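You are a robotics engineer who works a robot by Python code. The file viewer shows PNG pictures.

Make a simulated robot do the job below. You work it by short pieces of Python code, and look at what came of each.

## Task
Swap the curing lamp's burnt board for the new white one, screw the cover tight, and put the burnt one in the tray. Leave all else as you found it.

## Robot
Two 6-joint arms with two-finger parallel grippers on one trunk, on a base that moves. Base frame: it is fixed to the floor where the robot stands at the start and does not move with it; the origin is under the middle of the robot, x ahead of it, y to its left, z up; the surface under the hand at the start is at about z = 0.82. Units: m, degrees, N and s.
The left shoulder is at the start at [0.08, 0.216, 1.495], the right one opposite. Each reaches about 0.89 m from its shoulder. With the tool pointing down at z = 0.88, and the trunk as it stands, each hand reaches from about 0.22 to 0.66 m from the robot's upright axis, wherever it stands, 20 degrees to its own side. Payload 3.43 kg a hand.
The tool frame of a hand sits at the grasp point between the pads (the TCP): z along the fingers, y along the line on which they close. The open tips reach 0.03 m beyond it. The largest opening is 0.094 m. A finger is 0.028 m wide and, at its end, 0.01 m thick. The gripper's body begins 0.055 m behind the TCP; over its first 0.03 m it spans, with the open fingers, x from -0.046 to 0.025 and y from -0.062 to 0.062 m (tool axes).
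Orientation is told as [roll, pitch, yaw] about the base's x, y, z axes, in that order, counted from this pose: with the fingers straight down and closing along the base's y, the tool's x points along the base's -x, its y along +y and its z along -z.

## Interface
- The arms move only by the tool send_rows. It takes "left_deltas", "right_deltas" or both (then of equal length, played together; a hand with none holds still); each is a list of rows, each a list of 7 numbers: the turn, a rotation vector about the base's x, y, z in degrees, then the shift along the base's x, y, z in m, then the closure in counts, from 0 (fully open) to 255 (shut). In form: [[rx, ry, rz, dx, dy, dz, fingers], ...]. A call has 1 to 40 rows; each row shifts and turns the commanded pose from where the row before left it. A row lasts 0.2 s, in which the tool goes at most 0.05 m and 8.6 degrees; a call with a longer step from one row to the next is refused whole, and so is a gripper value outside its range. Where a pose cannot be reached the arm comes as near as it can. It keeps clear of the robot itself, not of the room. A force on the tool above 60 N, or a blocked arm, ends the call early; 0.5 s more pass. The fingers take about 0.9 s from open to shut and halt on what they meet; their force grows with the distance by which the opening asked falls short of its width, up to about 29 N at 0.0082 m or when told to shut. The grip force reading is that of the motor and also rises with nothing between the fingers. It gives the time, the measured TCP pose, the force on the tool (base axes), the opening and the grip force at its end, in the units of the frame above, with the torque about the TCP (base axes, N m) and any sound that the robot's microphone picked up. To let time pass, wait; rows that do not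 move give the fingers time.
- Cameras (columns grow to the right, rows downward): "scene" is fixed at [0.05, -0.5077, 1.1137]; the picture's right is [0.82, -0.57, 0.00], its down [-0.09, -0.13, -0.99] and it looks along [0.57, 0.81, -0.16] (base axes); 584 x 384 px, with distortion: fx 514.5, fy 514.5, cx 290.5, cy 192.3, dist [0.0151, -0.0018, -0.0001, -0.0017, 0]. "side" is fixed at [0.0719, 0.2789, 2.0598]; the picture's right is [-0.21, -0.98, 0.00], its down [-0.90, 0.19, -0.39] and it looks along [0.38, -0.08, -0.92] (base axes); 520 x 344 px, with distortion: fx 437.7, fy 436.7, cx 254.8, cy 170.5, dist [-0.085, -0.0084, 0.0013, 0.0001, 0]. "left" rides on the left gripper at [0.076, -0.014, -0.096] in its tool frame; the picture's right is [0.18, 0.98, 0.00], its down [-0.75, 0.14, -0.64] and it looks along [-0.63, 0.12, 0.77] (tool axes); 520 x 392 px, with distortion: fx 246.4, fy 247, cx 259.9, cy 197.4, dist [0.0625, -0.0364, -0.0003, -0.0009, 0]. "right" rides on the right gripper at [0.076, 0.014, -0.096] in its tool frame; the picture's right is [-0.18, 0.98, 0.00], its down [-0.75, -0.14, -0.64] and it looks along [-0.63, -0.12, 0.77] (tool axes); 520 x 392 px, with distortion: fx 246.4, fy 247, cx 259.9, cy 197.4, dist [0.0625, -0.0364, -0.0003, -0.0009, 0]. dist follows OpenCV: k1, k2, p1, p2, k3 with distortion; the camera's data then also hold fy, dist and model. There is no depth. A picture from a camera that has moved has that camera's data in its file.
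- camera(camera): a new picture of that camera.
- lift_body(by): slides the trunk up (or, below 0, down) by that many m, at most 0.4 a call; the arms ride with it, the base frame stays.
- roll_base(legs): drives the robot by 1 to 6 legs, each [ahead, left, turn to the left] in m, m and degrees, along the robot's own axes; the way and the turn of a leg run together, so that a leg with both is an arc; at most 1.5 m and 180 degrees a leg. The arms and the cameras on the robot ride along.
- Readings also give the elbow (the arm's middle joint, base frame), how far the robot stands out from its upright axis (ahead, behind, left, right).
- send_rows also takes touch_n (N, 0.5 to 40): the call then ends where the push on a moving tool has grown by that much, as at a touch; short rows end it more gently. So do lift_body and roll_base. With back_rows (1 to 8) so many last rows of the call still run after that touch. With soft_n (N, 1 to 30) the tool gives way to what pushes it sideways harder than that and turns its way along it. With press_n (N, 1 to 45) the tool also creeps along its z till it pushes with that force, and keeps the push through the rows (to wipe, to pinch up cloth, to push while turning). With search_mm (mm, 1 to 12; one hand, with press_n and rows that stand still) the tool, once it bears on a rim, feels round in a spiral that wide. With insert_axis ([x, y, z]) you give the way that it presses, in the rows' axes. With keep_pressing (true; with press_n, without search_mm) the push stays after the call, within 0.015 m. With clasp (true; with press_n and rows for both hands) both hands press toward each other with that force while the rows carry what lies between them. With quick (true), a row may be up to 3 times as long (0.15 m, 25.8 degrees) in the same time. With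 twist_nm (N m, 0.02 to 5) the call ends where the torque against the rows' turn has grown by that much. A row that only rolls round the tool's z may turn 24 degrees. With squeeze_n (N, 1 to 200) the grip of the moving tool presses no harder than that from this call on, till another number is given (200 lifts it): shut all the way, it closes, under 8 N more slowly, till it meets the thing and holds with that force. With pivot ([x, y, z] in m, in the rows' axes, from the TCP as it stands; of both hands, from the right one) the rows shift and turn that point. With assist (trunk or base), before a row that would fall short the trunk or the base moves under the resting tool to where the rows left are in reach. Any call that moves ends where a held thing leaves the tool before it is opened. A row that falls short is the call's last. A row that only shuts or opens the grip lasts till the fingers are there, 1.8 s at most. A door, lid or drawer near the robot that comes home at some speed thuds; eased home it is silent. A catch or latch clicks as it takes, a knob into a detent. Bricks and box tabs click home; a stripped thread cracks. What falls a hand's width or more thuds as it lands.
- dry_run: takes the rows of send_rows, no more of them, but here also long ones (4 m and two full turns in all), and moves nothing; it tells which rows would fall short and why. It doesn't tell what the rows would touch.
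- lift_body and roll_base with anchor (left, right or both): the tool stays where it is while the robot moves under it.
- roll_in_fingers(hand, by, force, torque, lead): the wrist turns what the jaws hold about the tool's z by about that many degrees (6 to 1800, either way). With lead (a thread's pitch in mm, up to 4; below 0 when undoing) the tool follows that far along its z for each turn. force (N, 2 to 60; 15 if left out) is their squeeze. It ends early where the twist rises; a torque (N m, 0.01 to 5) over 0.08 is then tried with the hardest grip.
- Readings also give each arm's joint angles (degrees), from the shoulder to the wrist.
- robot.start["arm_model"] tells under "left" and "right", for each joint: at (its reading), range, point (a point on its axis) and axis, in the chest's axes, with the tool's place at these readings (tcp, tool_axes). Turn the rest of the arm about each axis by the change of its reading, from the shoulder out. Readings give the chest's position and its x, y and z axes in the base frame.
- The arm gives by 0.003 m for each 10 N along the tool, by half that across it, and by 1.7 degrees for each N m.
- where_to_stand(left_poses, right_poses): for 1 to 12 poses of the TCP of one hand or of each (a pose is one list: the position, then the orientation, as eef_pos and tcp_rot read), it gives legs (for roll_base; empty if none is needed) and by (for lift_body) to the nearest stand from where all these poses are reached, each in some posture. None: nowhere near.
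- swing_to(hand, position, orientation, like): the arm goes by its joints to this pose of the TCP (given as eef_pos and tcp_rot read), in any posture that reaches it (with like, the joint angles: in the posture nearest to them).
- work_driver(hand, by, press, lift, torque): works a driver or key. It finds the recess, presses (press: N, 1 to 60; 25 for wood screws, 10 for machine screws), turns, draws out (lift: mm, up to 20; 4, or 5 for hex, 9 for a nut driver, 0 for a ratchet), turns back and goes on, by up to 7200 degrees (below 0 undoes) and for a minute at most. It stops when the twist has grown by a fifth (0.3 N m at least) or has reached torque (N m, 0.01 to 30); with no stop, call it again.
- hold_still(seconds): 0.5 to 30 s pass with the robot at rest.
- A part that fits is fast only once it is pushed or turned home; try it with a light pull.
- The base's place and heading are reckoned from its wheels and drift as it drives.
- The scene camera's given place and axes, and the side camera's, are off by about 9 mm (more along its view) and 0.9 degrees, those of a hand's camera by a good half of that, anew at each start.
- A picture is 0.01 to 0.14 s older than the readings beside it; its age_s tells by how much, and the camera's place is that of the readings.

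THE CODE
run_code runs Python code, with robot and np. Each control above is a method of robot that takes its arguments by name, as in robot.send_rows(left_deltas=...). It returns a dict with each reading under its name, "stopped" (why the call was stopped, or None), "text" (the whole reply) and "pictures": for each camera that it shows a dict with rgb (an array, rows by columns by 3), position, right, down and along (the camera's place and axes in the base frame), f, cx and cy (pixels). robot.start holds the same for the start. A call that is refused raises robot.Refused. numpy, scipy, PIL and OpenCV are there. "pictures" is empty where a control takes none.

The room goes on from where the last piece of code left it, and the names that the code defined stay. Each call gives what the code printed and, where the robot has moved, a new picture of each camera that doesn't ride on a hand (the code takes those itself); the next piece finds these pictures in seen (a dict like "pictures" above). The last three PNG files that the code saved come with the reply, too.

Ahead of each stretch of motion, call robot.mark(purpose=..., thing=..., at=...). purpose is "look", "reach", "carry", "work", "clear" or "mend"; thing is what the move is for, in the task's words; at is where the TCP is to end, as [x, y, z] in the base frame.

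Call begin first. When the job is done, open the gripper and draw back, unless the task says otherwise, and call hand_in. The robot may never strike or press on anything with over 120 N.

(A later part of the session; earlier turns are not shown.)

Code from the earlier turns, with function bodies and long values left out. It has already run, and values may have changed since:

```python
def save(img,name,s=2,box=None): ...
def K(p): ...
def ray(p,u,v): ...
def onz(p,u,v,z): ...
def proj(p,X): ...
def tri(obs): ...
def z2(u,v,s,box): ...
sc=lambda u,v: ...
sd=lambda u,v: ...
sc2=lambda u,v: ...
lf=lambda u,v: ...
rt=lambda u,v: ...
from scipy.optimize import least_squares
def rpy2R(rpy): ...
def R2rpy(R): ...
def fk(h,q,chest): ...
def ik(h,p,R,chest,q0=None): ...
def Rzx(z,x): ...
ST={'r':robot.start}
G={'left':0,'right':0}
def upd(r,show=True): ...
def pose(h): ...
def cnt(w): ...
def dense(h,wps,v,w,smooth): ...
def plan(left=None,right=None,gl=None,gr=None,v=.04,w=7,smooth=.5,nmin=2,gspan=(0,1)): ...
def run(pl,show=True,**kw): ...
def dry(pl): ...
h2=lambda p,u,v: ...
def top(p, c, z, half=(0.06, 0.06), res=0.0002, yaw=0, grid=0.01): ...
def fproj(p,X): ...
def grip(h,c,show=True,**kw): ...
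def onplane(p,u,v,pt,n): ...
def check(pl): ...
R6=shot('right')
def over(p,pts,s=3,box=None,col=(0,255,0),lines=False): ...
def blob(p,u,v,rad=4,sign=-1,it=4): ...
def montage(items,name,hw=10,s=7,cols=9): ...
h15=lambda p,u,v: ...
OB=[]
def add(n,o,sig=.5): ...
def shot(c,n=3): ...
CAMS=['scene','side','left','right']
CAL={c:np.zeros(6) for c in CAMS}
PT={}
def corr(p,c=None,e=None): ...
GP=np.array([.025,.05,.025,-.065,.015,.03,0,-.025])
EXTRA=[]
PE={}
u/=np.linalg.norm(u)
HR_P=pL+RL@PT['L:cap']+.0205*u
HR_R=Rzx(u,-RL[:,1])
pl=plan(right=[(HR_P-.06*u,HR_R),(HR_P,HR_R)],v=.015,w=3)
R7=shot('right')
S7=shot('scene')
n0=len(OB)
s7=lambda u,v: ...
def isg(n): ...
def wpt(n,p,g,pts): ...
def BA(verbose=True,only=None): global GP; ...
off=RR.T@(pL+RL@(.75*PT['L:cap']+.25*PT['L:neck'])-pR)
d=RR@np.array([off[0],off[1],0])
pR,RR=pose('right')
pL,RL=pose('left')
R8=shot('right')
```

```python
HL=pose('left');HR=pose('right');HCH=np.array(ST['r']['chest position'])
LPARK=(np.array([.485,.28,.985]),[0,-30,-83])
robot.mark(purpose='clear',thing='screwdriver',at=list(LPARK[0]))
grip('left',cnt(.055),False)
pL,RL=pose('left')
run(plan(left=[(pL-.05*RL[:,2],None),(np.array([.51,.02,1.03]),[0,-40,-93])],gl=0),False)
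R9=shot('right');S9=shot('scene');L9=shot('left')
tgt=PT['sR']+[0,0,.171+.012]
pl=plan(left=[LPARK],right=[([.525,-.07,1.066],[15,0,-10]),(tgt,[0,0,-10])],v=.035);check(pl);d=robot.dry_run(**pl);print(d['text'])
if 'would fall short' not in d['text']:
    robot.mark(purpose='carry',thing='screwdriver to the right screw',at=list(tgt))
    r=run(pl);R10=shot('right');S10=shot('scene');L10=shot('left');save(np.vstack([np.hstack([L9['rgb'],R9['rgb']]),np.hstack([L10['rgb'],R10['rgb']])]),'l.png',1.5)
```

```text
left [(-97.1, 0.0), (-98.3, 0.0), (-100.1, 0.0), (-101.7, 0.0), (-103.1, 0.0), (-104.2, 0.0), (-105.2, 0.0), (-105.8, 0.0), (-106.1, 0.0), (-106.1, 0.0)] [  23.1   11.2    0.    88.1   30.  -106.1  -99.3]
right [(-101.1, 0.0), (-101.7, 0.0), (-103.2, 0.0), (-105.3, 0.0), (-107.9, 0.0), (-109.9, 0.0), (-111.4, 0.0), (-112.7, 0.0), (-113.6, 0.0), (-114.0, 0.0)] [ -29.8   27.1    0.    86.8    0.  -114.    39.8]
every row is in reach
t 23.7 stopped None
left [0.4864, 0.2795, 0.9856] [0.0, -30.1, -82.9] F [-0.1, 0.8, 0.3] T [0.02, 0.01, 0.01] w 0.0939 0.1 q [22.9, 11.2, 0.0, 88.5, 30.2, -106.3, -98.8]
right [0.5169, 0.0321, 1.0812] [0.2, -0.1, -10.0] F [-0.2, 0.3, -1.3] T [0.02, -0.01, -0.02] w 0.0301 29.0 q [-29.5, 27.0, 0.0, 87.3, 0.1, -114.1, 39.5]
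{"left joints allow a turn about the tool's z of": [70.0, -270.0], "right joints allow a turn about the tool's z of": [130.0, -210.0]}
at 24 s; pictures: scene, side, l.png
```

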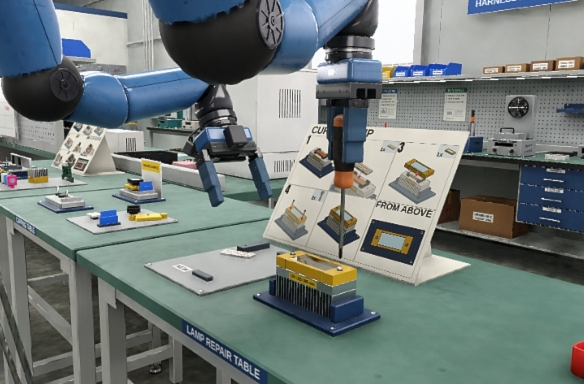

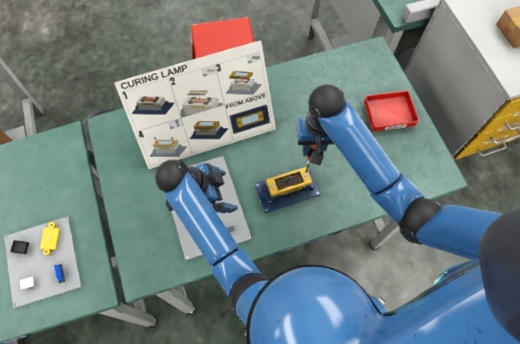

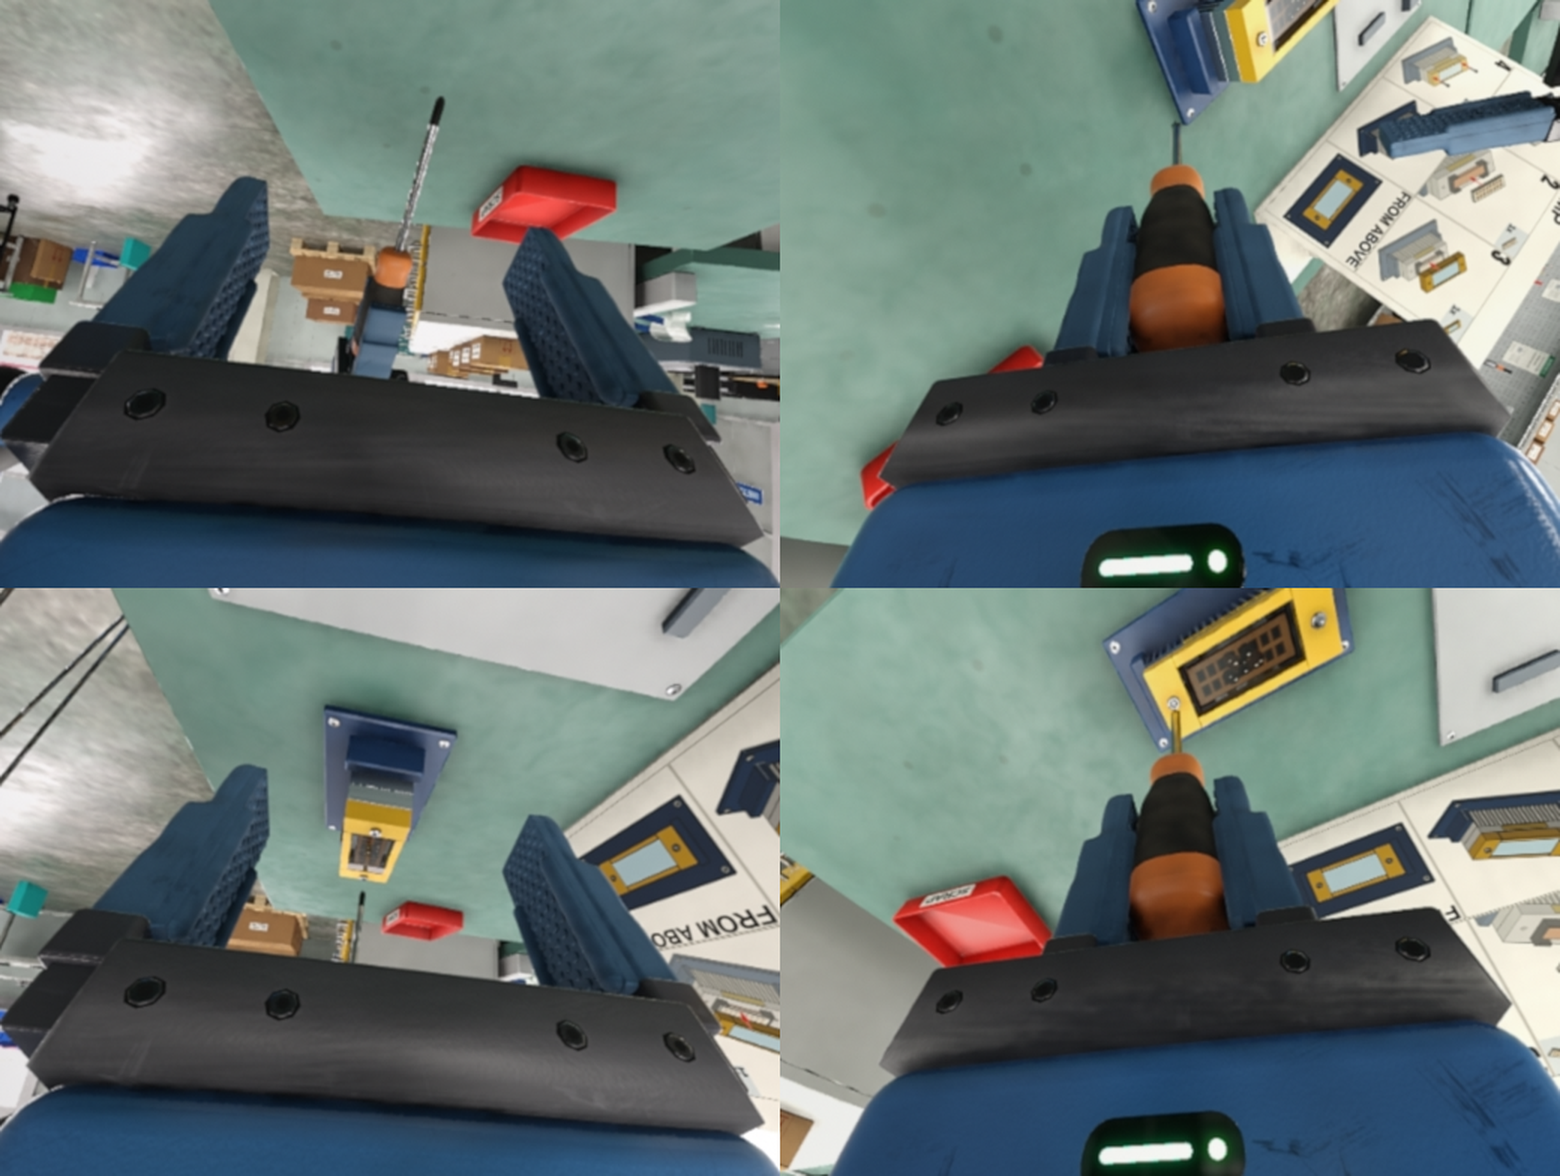

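```python
n0=len(OB)
def cp(p): return corr(p,None,PE.get(id(p)))
def pred(n,p):
    u,v=fproj(cp(p),wpt(n,p,GP,PT))[0];return p,u,v
PT['R:tip']=np.array([0,0,.1705])
for n in ('bFL','bNL','bNR','sL','sR','R:tip'): add(n,pred(n,L10))
for n in ('bFL','bFR','bNR','sL','sR','R:tip'): add(n,pred(n,R10))
add('R:tip',pred('R:tip',S10));add('R:tip',pred('R:tip',S9));add('R:tip',pred('R:tip',L9));add('R:tip',pred('R:tip',R9))
for n in ('spotA','spotC','spotD'): add(n,blob(*pred(n,R10),4))
for n in ('spotA','spotC','spotD'): add(n,blob(*pred(n,R9),6))
for n in ('spotA','spotC','spotD'): add(n,blob(*pred(n,L9),4))
for n in ('bFR','bNR','sR'): add(n,pred(n,R9))
add('mFR',h15(L10,673,689-588));add('mFR',h15(R10,1450-780,736-588));add('mFR',sd(247,353));add('sR',pred('sR',S10));add('sL',pred('sL',S10))
def mont(n0,**k): montage([('%d %s'%(i,o[0]),*o[1:4]) for i,o in enumerate(OB)][n0:],'m.png',**{'hw':8,'s':10,'cols':8,**k})
mont(n0)
```

```text
at 24 s; pictures: m.png
```

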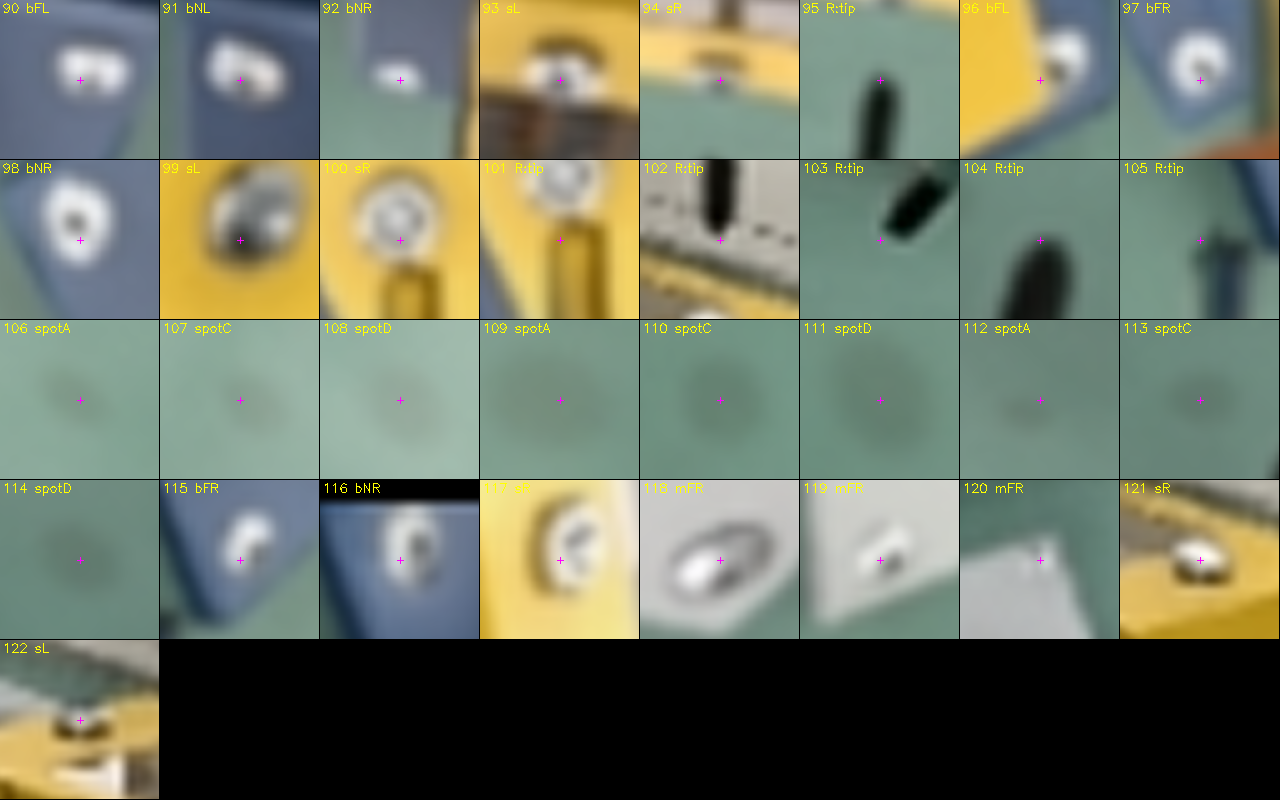

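```python
def fix(n0,d,hw=8,s=10,cols=8):
    n=2*hw*s
    for i,xy in d.items():
        k=i-n0;OB[i][2]+=(xy[0]-(k%cols)*n-n/2)/s;OB[i][3]+=(xy[1]-(k//cols)*n-n/2)/s
        if len(xy)>2: OB[i][4]=xy[2]
fix(n0,{90:(91,74),91:(244,76),92:(398,79),93:(561,84),94:(718,84),95:(881,74),96:(1058,62),97:(1200,66),98:(77,221),99:(258,213),100:(397,219),101:(577,228),102:(719,236),103:(887,237),104:(1048,239),105:(1220,243),112:(1027,410),115:(251,545),116:(415,544),117:(578,546),118:(722,564),119:(886,555),120:(1038,558),121:(1199,554),122:(80,717)})
EXTRA.append(lambda q:[(q['mFR'][2]-q['mFL'][2])/.0004]+list((q['mFR']+q['mNL']-q['mFL']-q['mNR'])[:2]/.0005))
BA()
pR,RR=pose('right');print('tip-screw',pR+RR@PT['R:tip']-PT['sR'])
t_=tri([(cp(OB[i][1]),*OB[i][2:4]) for i in (95,101,102)]);s_=tri([(cp(OB[i][1]),*OB[i][2:4]) for i in (94,100,121)]);print(t_,s_,t_[0]-s_[0])
```

```text
rms 0.62 big []
scene [ 0.07 -0.48 -1.28] [ 7.  -6.2 -1.5]
side [ 0.09  0.06 -0.13] [-0.3 -0.7 -1.5]
left [-0.15 -0.24  0.04] [-1.3  1.4  3.3]
right [-0.6   0.26 -0.03] [-2.5  3.9 -4.5]
GP [ 0.0243  0.0395  0.0217 -0.0649  0.0132  0.0296  0.0011 -0.0242]
L:cap [-0.0744  0.002   0.0156] [1.3 0.9 0.6]
L:neck [0.0159 0.0017 0.0215] [0.5 0.4 0.5]
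L:tip [0.117  0.0014 0.0281] [1.1 0.8 0.7]
R:tip [-0.0005  0.0016  0.1701] [0.4 0.4 0.5]
bFL [0.5423 0.1709 0.8297] [0.5 0.5 0.6]
bFR [0.5625 0.0077 0.8296] [0.5 0.5 0.6]
bNL [0.4587 0.161  0.8296] [0.5 0.6 0.6]
bNR [ 0.479  -0.0019  0.8296] [0.4 0.5 0.6]
h1 [0.5675 0.3974 0.8405] [1.  0.8 1.2]
h2 [0.6069 0.402  0.8405] [1.2 0.9 1.2]
mFL [0.6307 0.4436 0.8267] [1.1 0.9 0.9]
mFR [0.6533 0.2614 0.8267] [0.8 0.6 0.9]
mNL [0.3686 0.4123 0.8267] [1.1 1.6 1. ]
mNR [0.3912 0.2301 0.8268] [1.  1.4 0.9]
sL [0.5043 0.1349 0.8979] [0.4 0.5 0.5]
sR [0.517  0.0336 0.8978] [0.4 0.5 0.5]
spotA [ 0.5001 -0.2378  0.8201] [0.4 0.4 0.6]
spotB [ 0.4121 -0.3456  0.8201] [0.5 0.6 0.7]
spotC [ 0.5262 -0.1478  0.8203] [0.5 0.4 0.6]
spotD [ 0.4525 -0.1171  0.8202] [0.4 0.4 0.6]
tcorner [ 0.4079 -0.4696  0.8205] [1.4 2.8 1.9]
tip-screw [0.0011 0.0005 0.0133]
(array([0.518 , 0.0344, 0.9111]), [0.0008, 0.0005, 0.0003]) (array([0.5167, 0.0339, 0.8983]), [0.0003, 0.0003, 0.0001]) [0.0012 0.0005 0.0128]
at 24 s; pictures: none, as the robot has not moved
```

```python
def tip_to(s,h,**kw):
    pR,RR=pose('right');d=np.array(s)+[0,0,h]-(pR+RR@PT['R:tip']);r=run(plan(right=[(pR+d,None)],v=.01),False,**kw);pR,RR=pose('right');print('tip-screw',pR+RR@PT['R:tip']-s,r['stopped'])
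robot.mark(purpose='work',thing='right cover screw',at=list(PT['sR']+[0,0,.17]))
tip_to(PT['sR'],.005)
r=upd(robot.work_driver(hand='right',by=-2160,press=10,lift=4));print(r['text'][:600])
R11=shot('right');S11=shot('scene');L11=shot('left')
def three(S,L,R,name='a.png'):
    save(np.hstack([over(S,None,5,(270,220,370,310)),over(L,None,5,(200,130,300,220)),over(R,None,5,(220,30,320,120))]),name,1)
three(S11,L11,R11)
```

```text
tip-screw [0.0017 0.0008 0.0033] None
t 86.6 stopped None
left [0.4868, 0.2793, 0.9857] [0.0, -30.1, -82.9] F [-0.4, 0.5, 0.1] T [-0.01, -0.03, -0.02] w 0.0939 0.1 q [22.9, 11.2, 0.0, 88.6, 30.2, -106.3, -98.7]
right [0.5156, 0.0327, 1.0718] [-0.1, -0.3, 148.7] F [-0.6, -0.9, -0.8] T [-0.03, 0.0, 0.0] w 0.03 29.0 q [-29.7, 26.4, 0.0, 86.6, 0.4, -113.0, -119.0]
{'turned': -891.0}
t: 86.6
left_eef_pos: [0.4868, 0.2793, 0.9857]
left_tcp_rot: [0.0, -30.1, -82.9]
left_force: [-0.4, 0.5, 0.1]
left_torque: [-0.01, -0.03, -0.02]
left_width: 0.0939
left_gripper_force: 0.1
left_joint angles: [22.9, 11.2, 0.0, 88.6, 30.2, -106.3, -98.7]
left_elbow: [0.1799, 0.2581, 1.1488]
right_eef_pos: [0.5156, 0.0327, 1.0718]
right_tcp_rot: [-0.1, -0.3, 148.7]
right_force: [-0.6, -0.9, -0.8]
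right_torque: [-0.03, 0.0, 0.0]
right_width: 0.03
right_gripper_force: 29.0
right_joint angles: [-29.7, 26.4, 0.0, 86.6, 0.4, -113.0, -119.0]
right_elbow: [0.2474, -0.1195, 1.188]
trunk travel left (down,
at 87 s; pictures: scene, side, a.png
```

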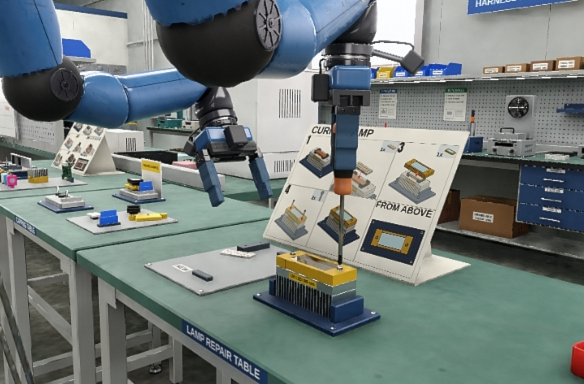

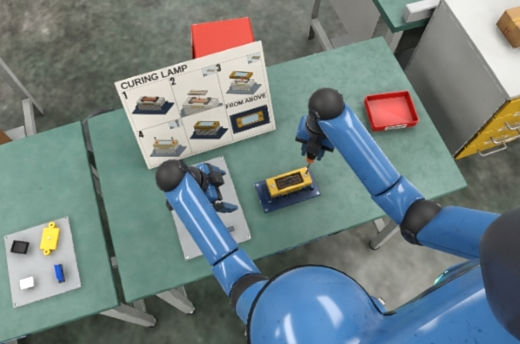

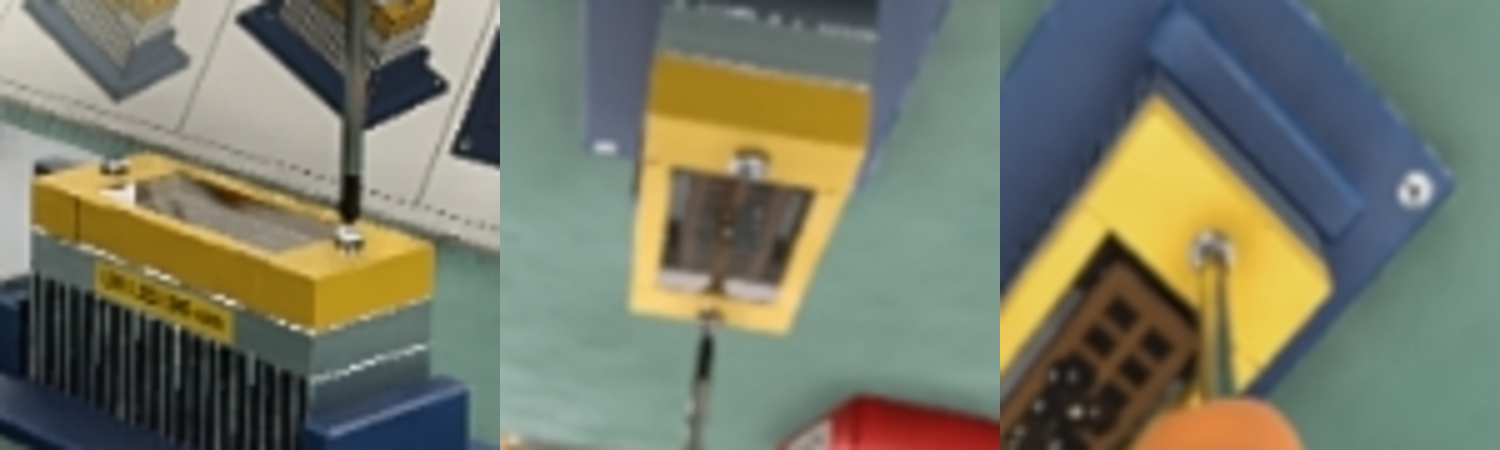

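```python
print(r['text'][550:])
def cmp(ps,box,s=14,name='a.png',pts=None): save(np.hstack([over(cp(p),pts,s,box) for p in ps]),name,1)
lad=lambda n:[PT[n]+[0,0,k*.002] for k in range(0,6)]
cmp([S10,S11],(325,248,355,280),20,pts=lad('sR'))
pR,RR=pose('right');print('tip-screw',pR+RR@PT['R:tip']-PT['sR'])
cmp([R10,R11],(220,60,310,240),4,'b.png')
```

```text
[0.2474, -0.1195, 1.188]
trunk travel left (down, up): [-0.826, 0.014]
robot x, y, heading: [0.0013, 0.0033, -0.2]
stands out: [0.6, 0.332, 0.441, 0.311]
chest position: [0.0005, 0.0005, 1.4949]
chest axes: [[1.0, 0.0, -0.0005], [0.0, 1.0, -0.0001], [0.0005, 0.0001, 1.0]]
turned: -891.0
tip-screw [-0.0032 -0.0013  0.0038]
at 87 s; pictures: a.png, b.png
```

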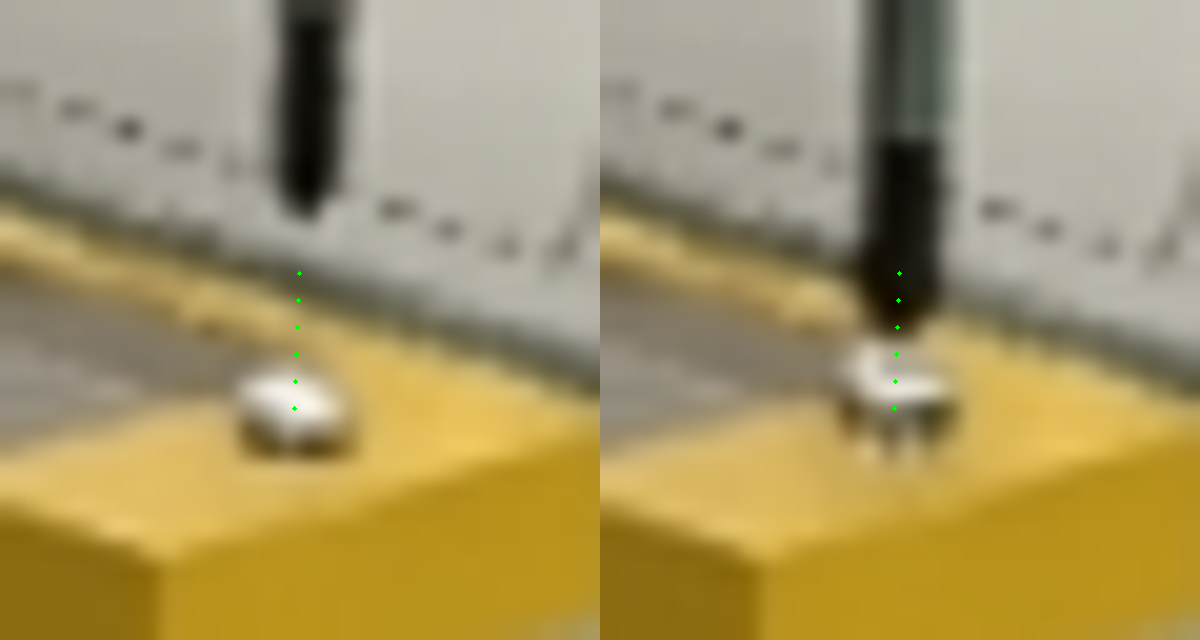

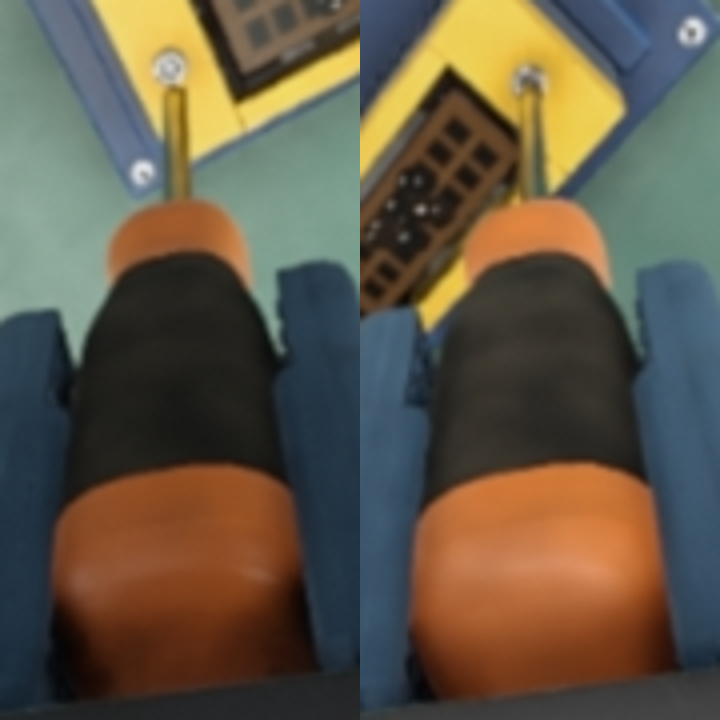

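```python
def drive(by,**kw):
    r=upd(robot.work_driver(hand='right',by=by,**{'press':10,'lift':4,**kw}),False)
    print(r['t'],r['stopped'],r['right_eef_pos'],r['right_tcp_rot'],r['right_force'],r['right_torque'],r['right_width'],r['right_joint angles']);print(r['text'].split('chest axes')[1].split('\n',1)[1]);print(r['text'].split('t: ')[0])
    return shot('scene'),shot('left'),shot('right')
S12,L12,R12=drive(-1440)
three(S12,L12,R12);cmp([S11,S12],(325,248,355,280),20,'b.png',pts=lad('sR'))
```

```text
134.9 None [0.5155, 0.034, 1.0729] [0.0, -0.5, 128.6] [0.0, 0.0, -0.3] [-0.02, 0.0, -0.01] 0.03 [-29.6, 26.5, 0.0, 86.7, 0.5, -113.2, -98.9]
turned: -912.0
at 135 s; pictures: scene, side, a.png, b.png
```

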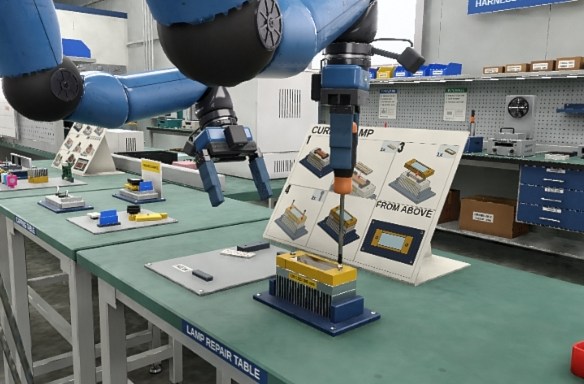

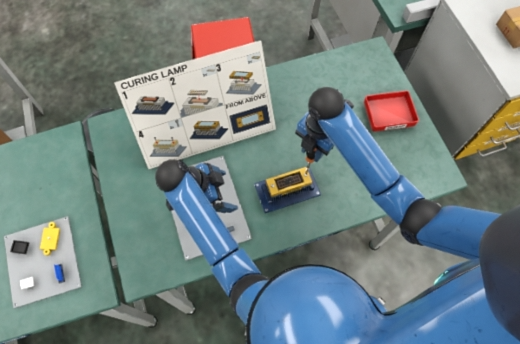

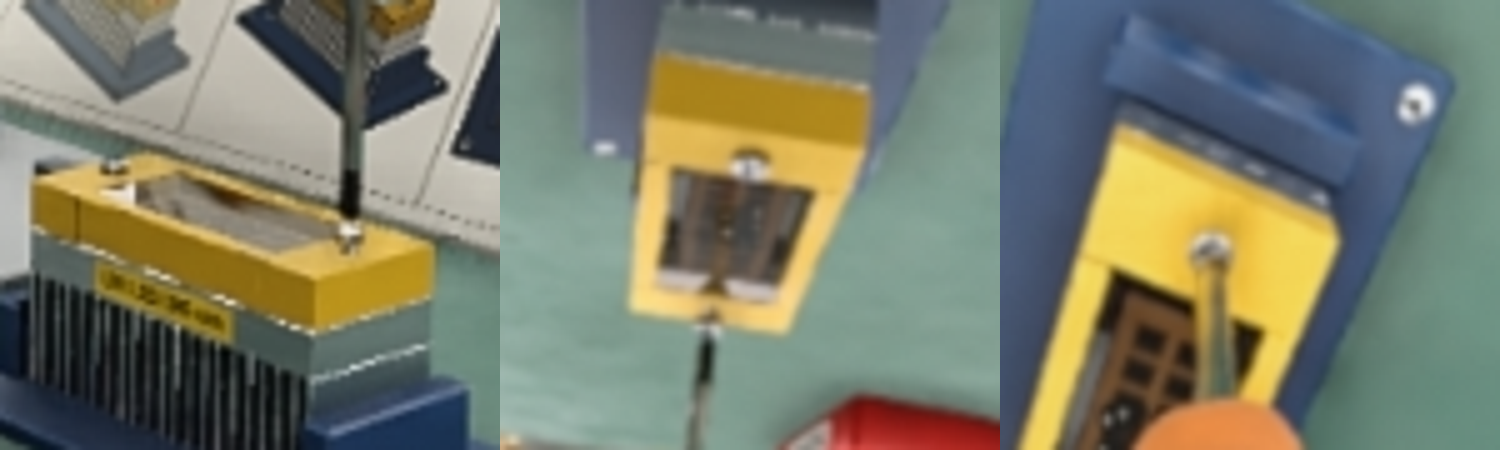

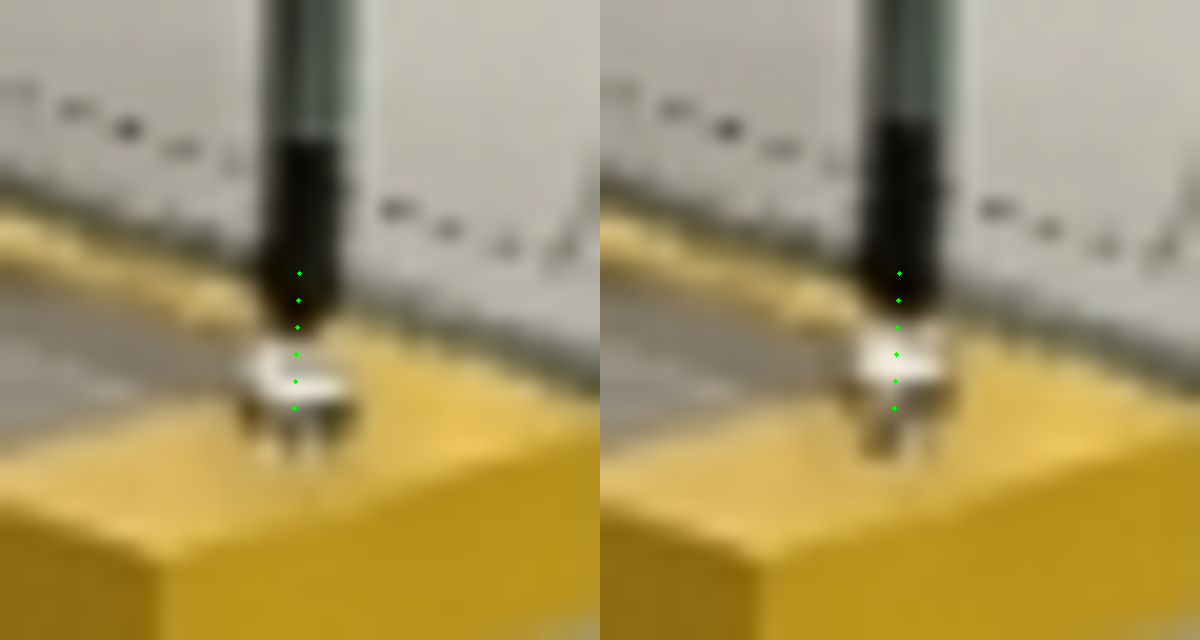

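```python
S13,L13,R13=drive(-1080)
three(S13,L13,R13);cmp([S12,S13],(325,248,355,280),20,'b.png',pts=lad('sR'))
```

```text
172.9 it comes no further out [0.516, 0.032, 1.0729] [0.0, -0.8, 112.2] [-0.5, 0.2, -1.2] [0.0, -0.05, -0.01] 0.03 [-29.4, 26.4, 0.0, 86.8, 0.8, -113.1, -82.5]
turned: -730.0
stopped: it comes no further out
at 173 s; pictures: scene, side, a.png, b.png
```

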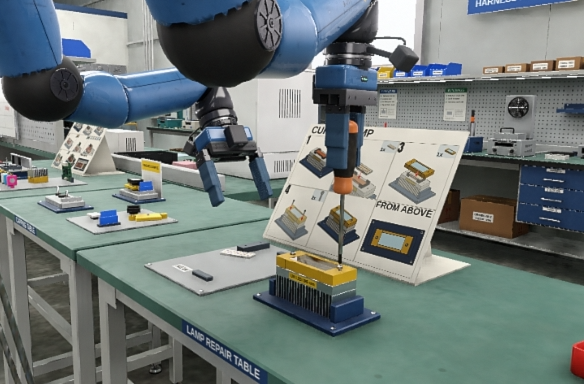

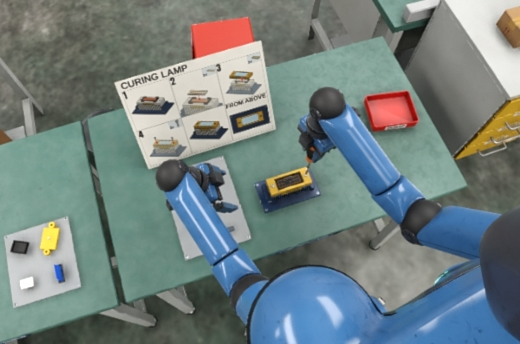

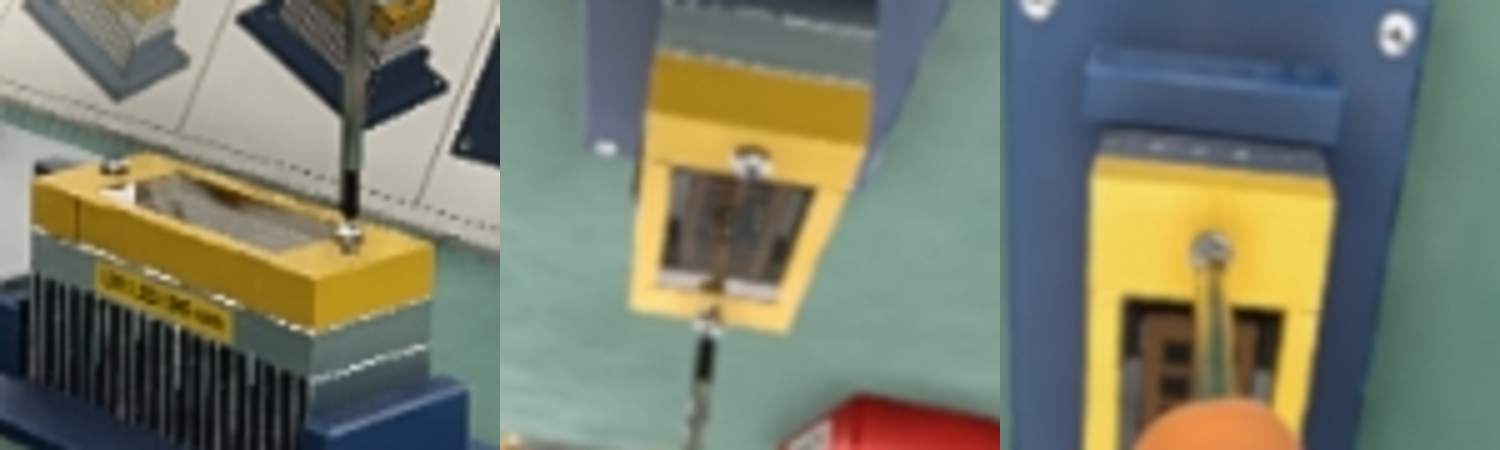

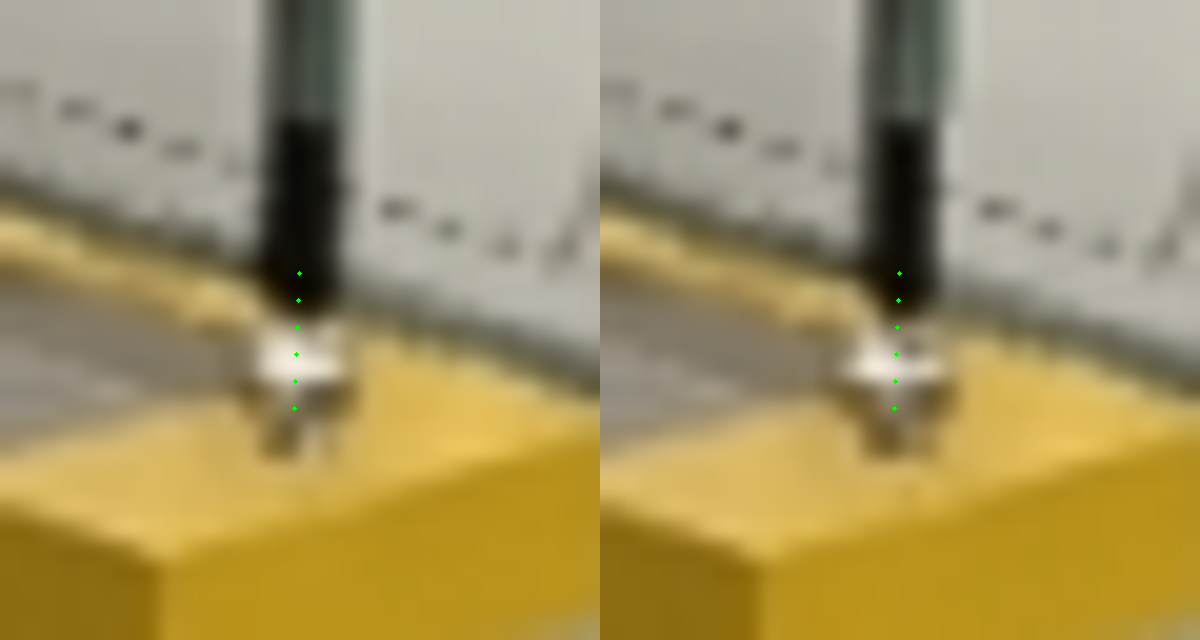

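```python
POSE_SR=pose('right');pR,RR=POSE_SR
PT['R:tip2']=RR.T@(PT['sR']+[0,0,.005]-pR);print(PT['R:tip2'])
for p in (R11,R12): print(p['poses']['right'][1].T@(PT['sR']+[0,0,.005]-p['poses']['right'][0]))
Rn=rpy2R([0,0,100]);tgt=PT['sL']+[0,0,.006]-Rn@PT['R:tip2']
pl=plan(right=[(pR+[0,0,.01],None),(tgt+[0,-.01,.01],Rn),(tgt,Rn)],v=.015,smooth=.3);dry(pl)
robot.mark(purpose='carry',thing='screwdriver to the left screw',at=list(tgt))
r=run(pl);S14,L14,R14=shot('scene'),shot('left'),shot('right');three(S14,L14,R14)
n0=len(OB)
for p in (S14,L14,R14): add('R:tip2',pred('R:tip2',p));add('sL',pred('sL',p))
for p in (R13,R14):
    for n in ('bFR','bNR'): add(n,pred(n,p))
add('bFR',pred('bFR',R11));add('bFR',pred('bFR',R12))
mont(n0)
```

```text
[ 0.0012 -0.0015  0.1701]
[ 0.0016 -0.0012  0.169 ]
[ 0.0027 -0.0009  0.1701]
every row is in reach
t 175.2 stopped None
left [0.4858, 0.2783, 0.986] [0.0, -30.1, -82.9] F [-0.3, -0.2, -0.2] T [0.02, -0.01, 0.03] w 0.0939 0.0 q [22.8, 11.2, 0.0, 88.6, 30.2, -106.3, -98.7]
right [0.5022, 0.1367, 1.0749] [0.1, 0.0, 100.2] F [0.4, 0.0, -0.7] T [-0.03, 0.0, -0.01] w 0.03 29.0 q [-39.9, 34.6, 0.0, 73.2, -0.1, -107.9, -60.3]
{"right joints allow a turn about the tool's z of": [230.0, -110.0]}
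at 175 s; pictures: scene, side, a.png, m.png
```

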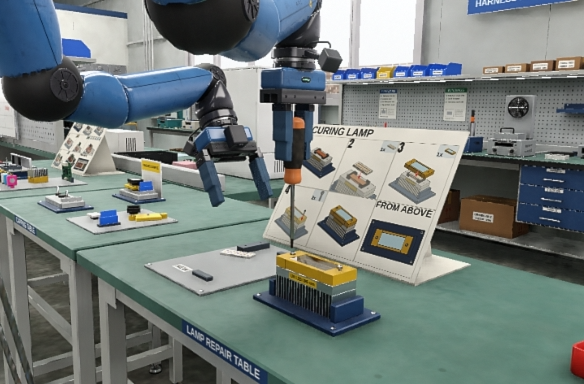

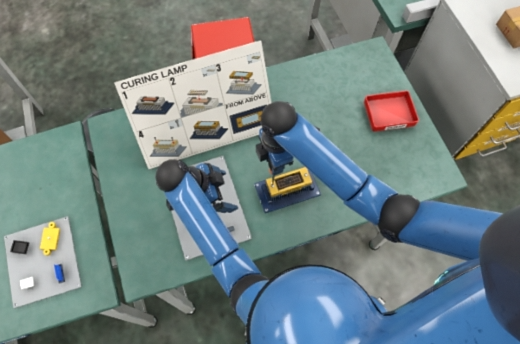

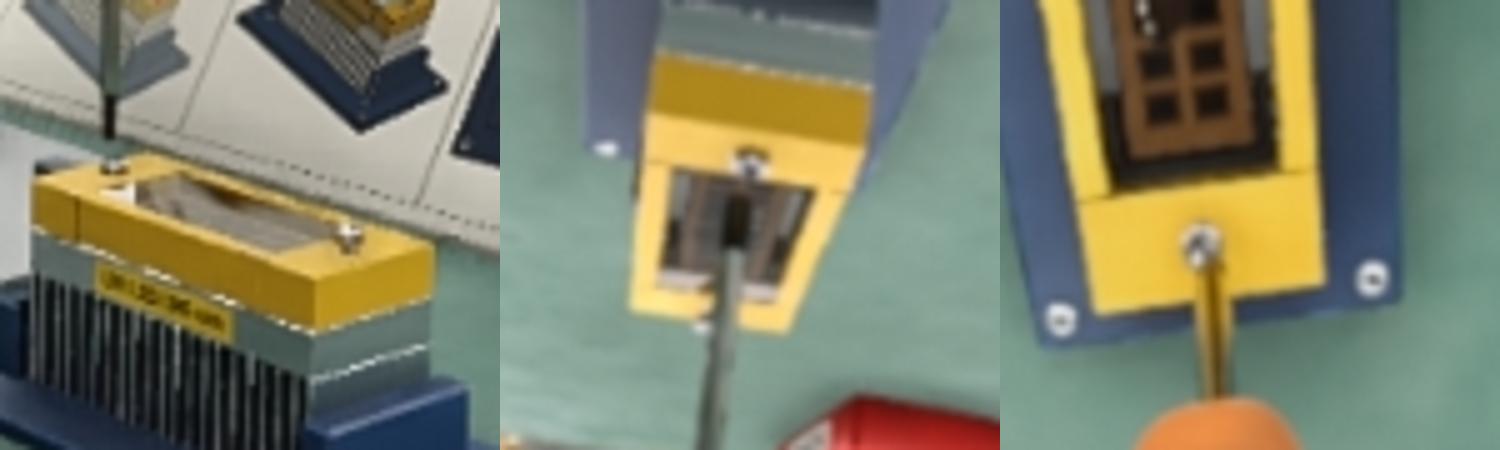

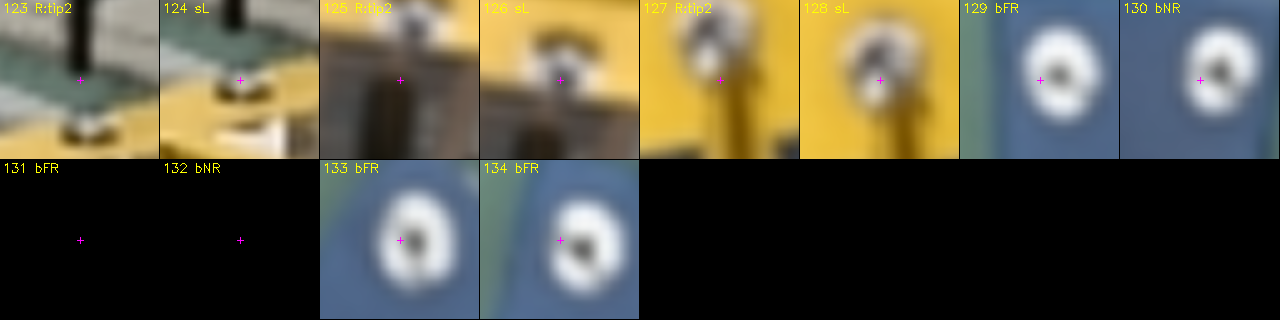

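```python
fix(n0,{123:(79,75),124:(244,76),125:(391,72),126:(563,76),127:(735,75,.8),128:(882,58),129:(1060,76),130:(1220,72),133:(415,242),134:(582,247)})
OB[131]=['bNL',R14,*z2(1371-1000,278,5,(220,30)),.5];OB[132]=['bFL',R14,*z2(1059-1000,320,5,(220,30)),.5]
print(pred('bNL',R14)[1:],OB[131][2:4])
if abs(pred('bNL',R14)[1]-OB[131][2])>10: OB[131][0],OB[132][0]='bFL','bNL'
BA(only=['sL','sR','R:tip','R:tip2'])
pR,RR=pose('right');print('tip-screw',pR+RR@PT['R:tip2']-PT['sL'])
t_=tri([(cp(OB[i][1]),*OB[i][2:4]) for i in (123,125,127)]);s_=tri([(cp(OB[i][1]),*OB[i][2:4]) for i in (124,126,128)]);print(t_,s_,t_[0]-s_[0])
```

```text
(np.float64(293.95412114139276), np.float64(86.18062702590738)) [293.8, 85.2]
rms 0.62 big []
scene [ 0.04 -0.45 -1.31] [ 6.6 -6.1 -1.5]
side [ 0.08  0.08 -0.08] [-0.1 -0.8 -1.5]
left [-0.17 -0.3   0.03] [-1.3  1.3  3.6]
right [-0.55  0.15 -0.07] [-2.4  3.9 -4.2]
GP [ 0.0242  0.0395  0.0217 -0.0647  0.0132  0.0297  0.001  -0.024 ]
sL [0.5042 0.1341 0.8977] [0.3 0.4 0.5]
sR [0.5167 0.0331 0.8976] [0.3 0.4 0.5]
R:tip [-0.0003  0.0012  0.1701] [0.3 0.4 0.5]
R:tip2 [ 0.0016 -0.0003  0.1701] [0.6 0.5 0.7]
tip-screw [-0.0017  0.0011  0.0071]
(array([0.5025, 0.1355, 0.905 ]), [0.0008, 0.0005, 0.0004]) (array([0.5044, 0.1337, 0.8978]), [0.0005, 0.0004, 0.0004]) [-0.0019  0.0018  0.0072]
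at 175 s; pictures: none, as the robot has not moved
```

```python
robot.mark(purpose='work',thing='left cover screw',at=list(PT['sL']+[0,0,.17]))
r=run({'right_deltas':[[0,0,0,.0017,-.0013,-.0015,255]]},False);pR,RR=pose('right');print('tip-screw',pR+RR@PT['R:tip2']-PT['sL'])
S15,L15,R15=drive(-1980)
three(S15,L15,R15);cmp([L14,L15],(235,150,265,182),20,'b.png',pts=lad('sL'))
```

```text
tip-screw [-0.0003  0.0013  0.0052]
238.3 None [0.5032, 0.136, 1.0717] [0.4, -0.3, 175.1] [0.1, -0.5, -0.5] [0.0, 0.01, 0.03] 0.03 [-39.7, 34.7, 0.0, 72.4, -0.1, -107.6, -135.5]
turned: -533.0
at 238 s; pictures: scene, side, a.png, b.png
```

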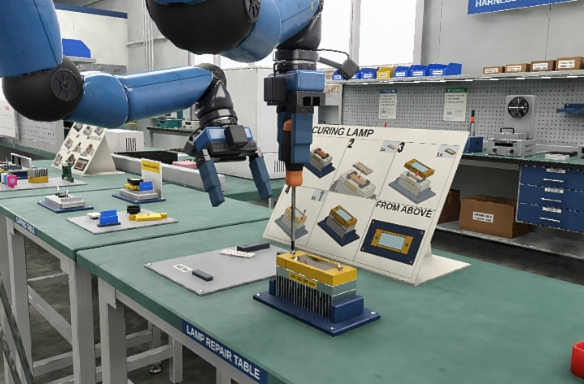

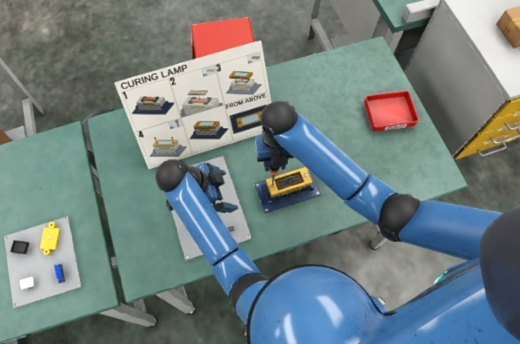

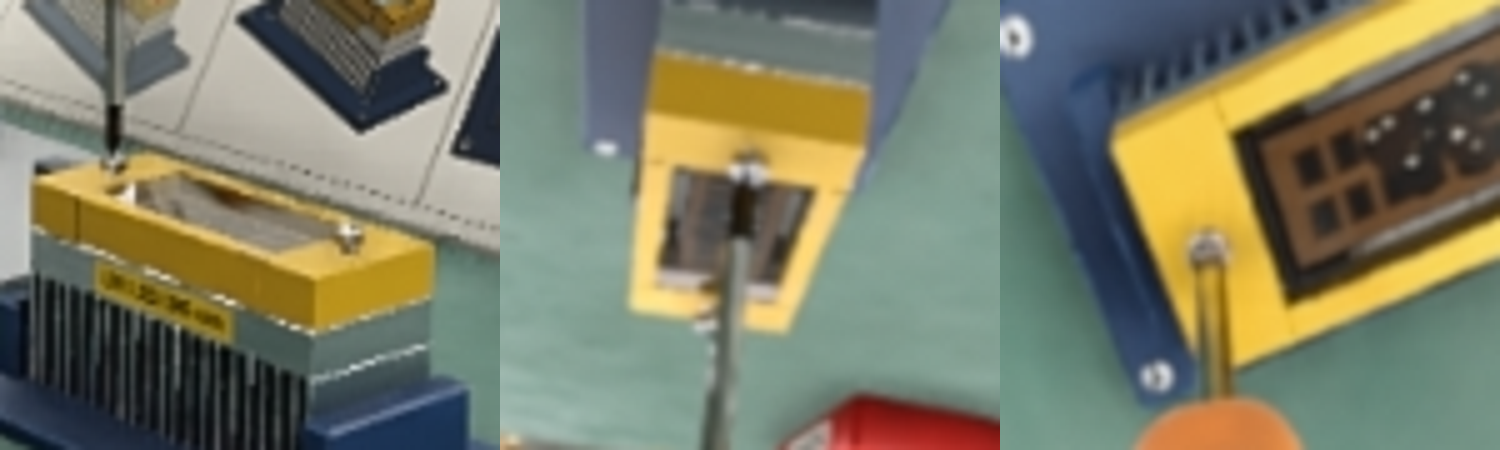

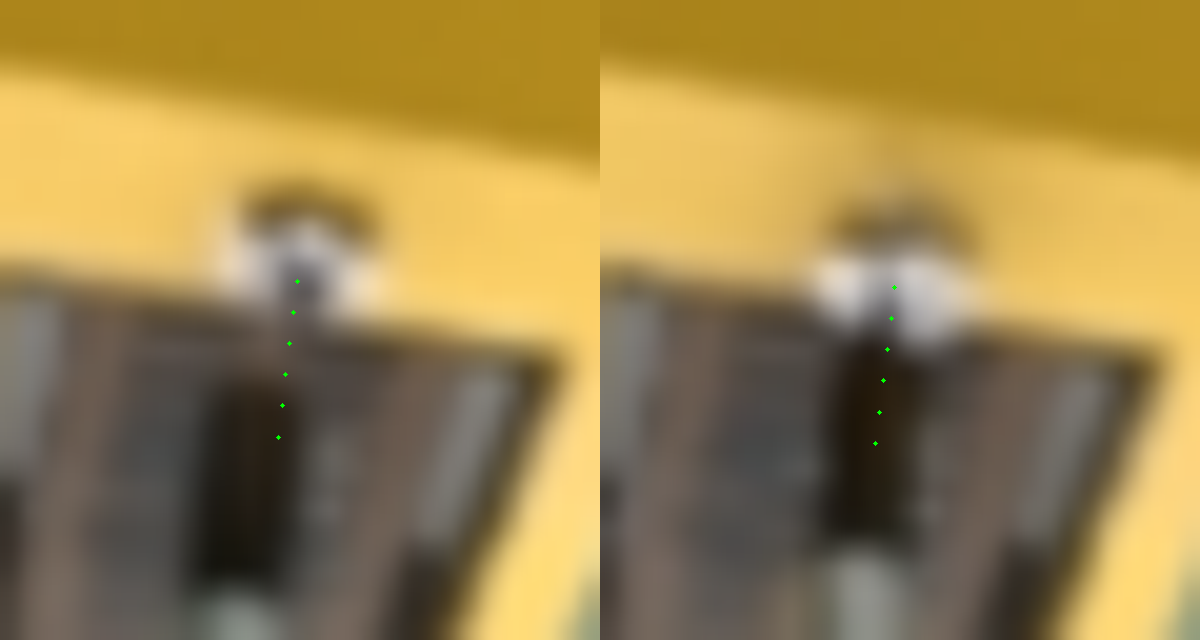

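```python
S16,L16,R16=drive(-1400)
three(S16,L16,R16);cmp([L15,L16],(235,150,265,182),20,'b.png',pts=lad('sL'))
```

```text
288.4 None [0.5038, 0.1375, 1.0738] [0.4, -0.3, 155.7] [0.4, 0.0, 0.0] [0.03, 0.01, 0.01] 0.03 [-39.6, 34.9, 0.0, 72.4, 0.2, -107.8, -115.9]
turned: -913.0
at 288 s; pictures: scene, side, a.png, b.png
```

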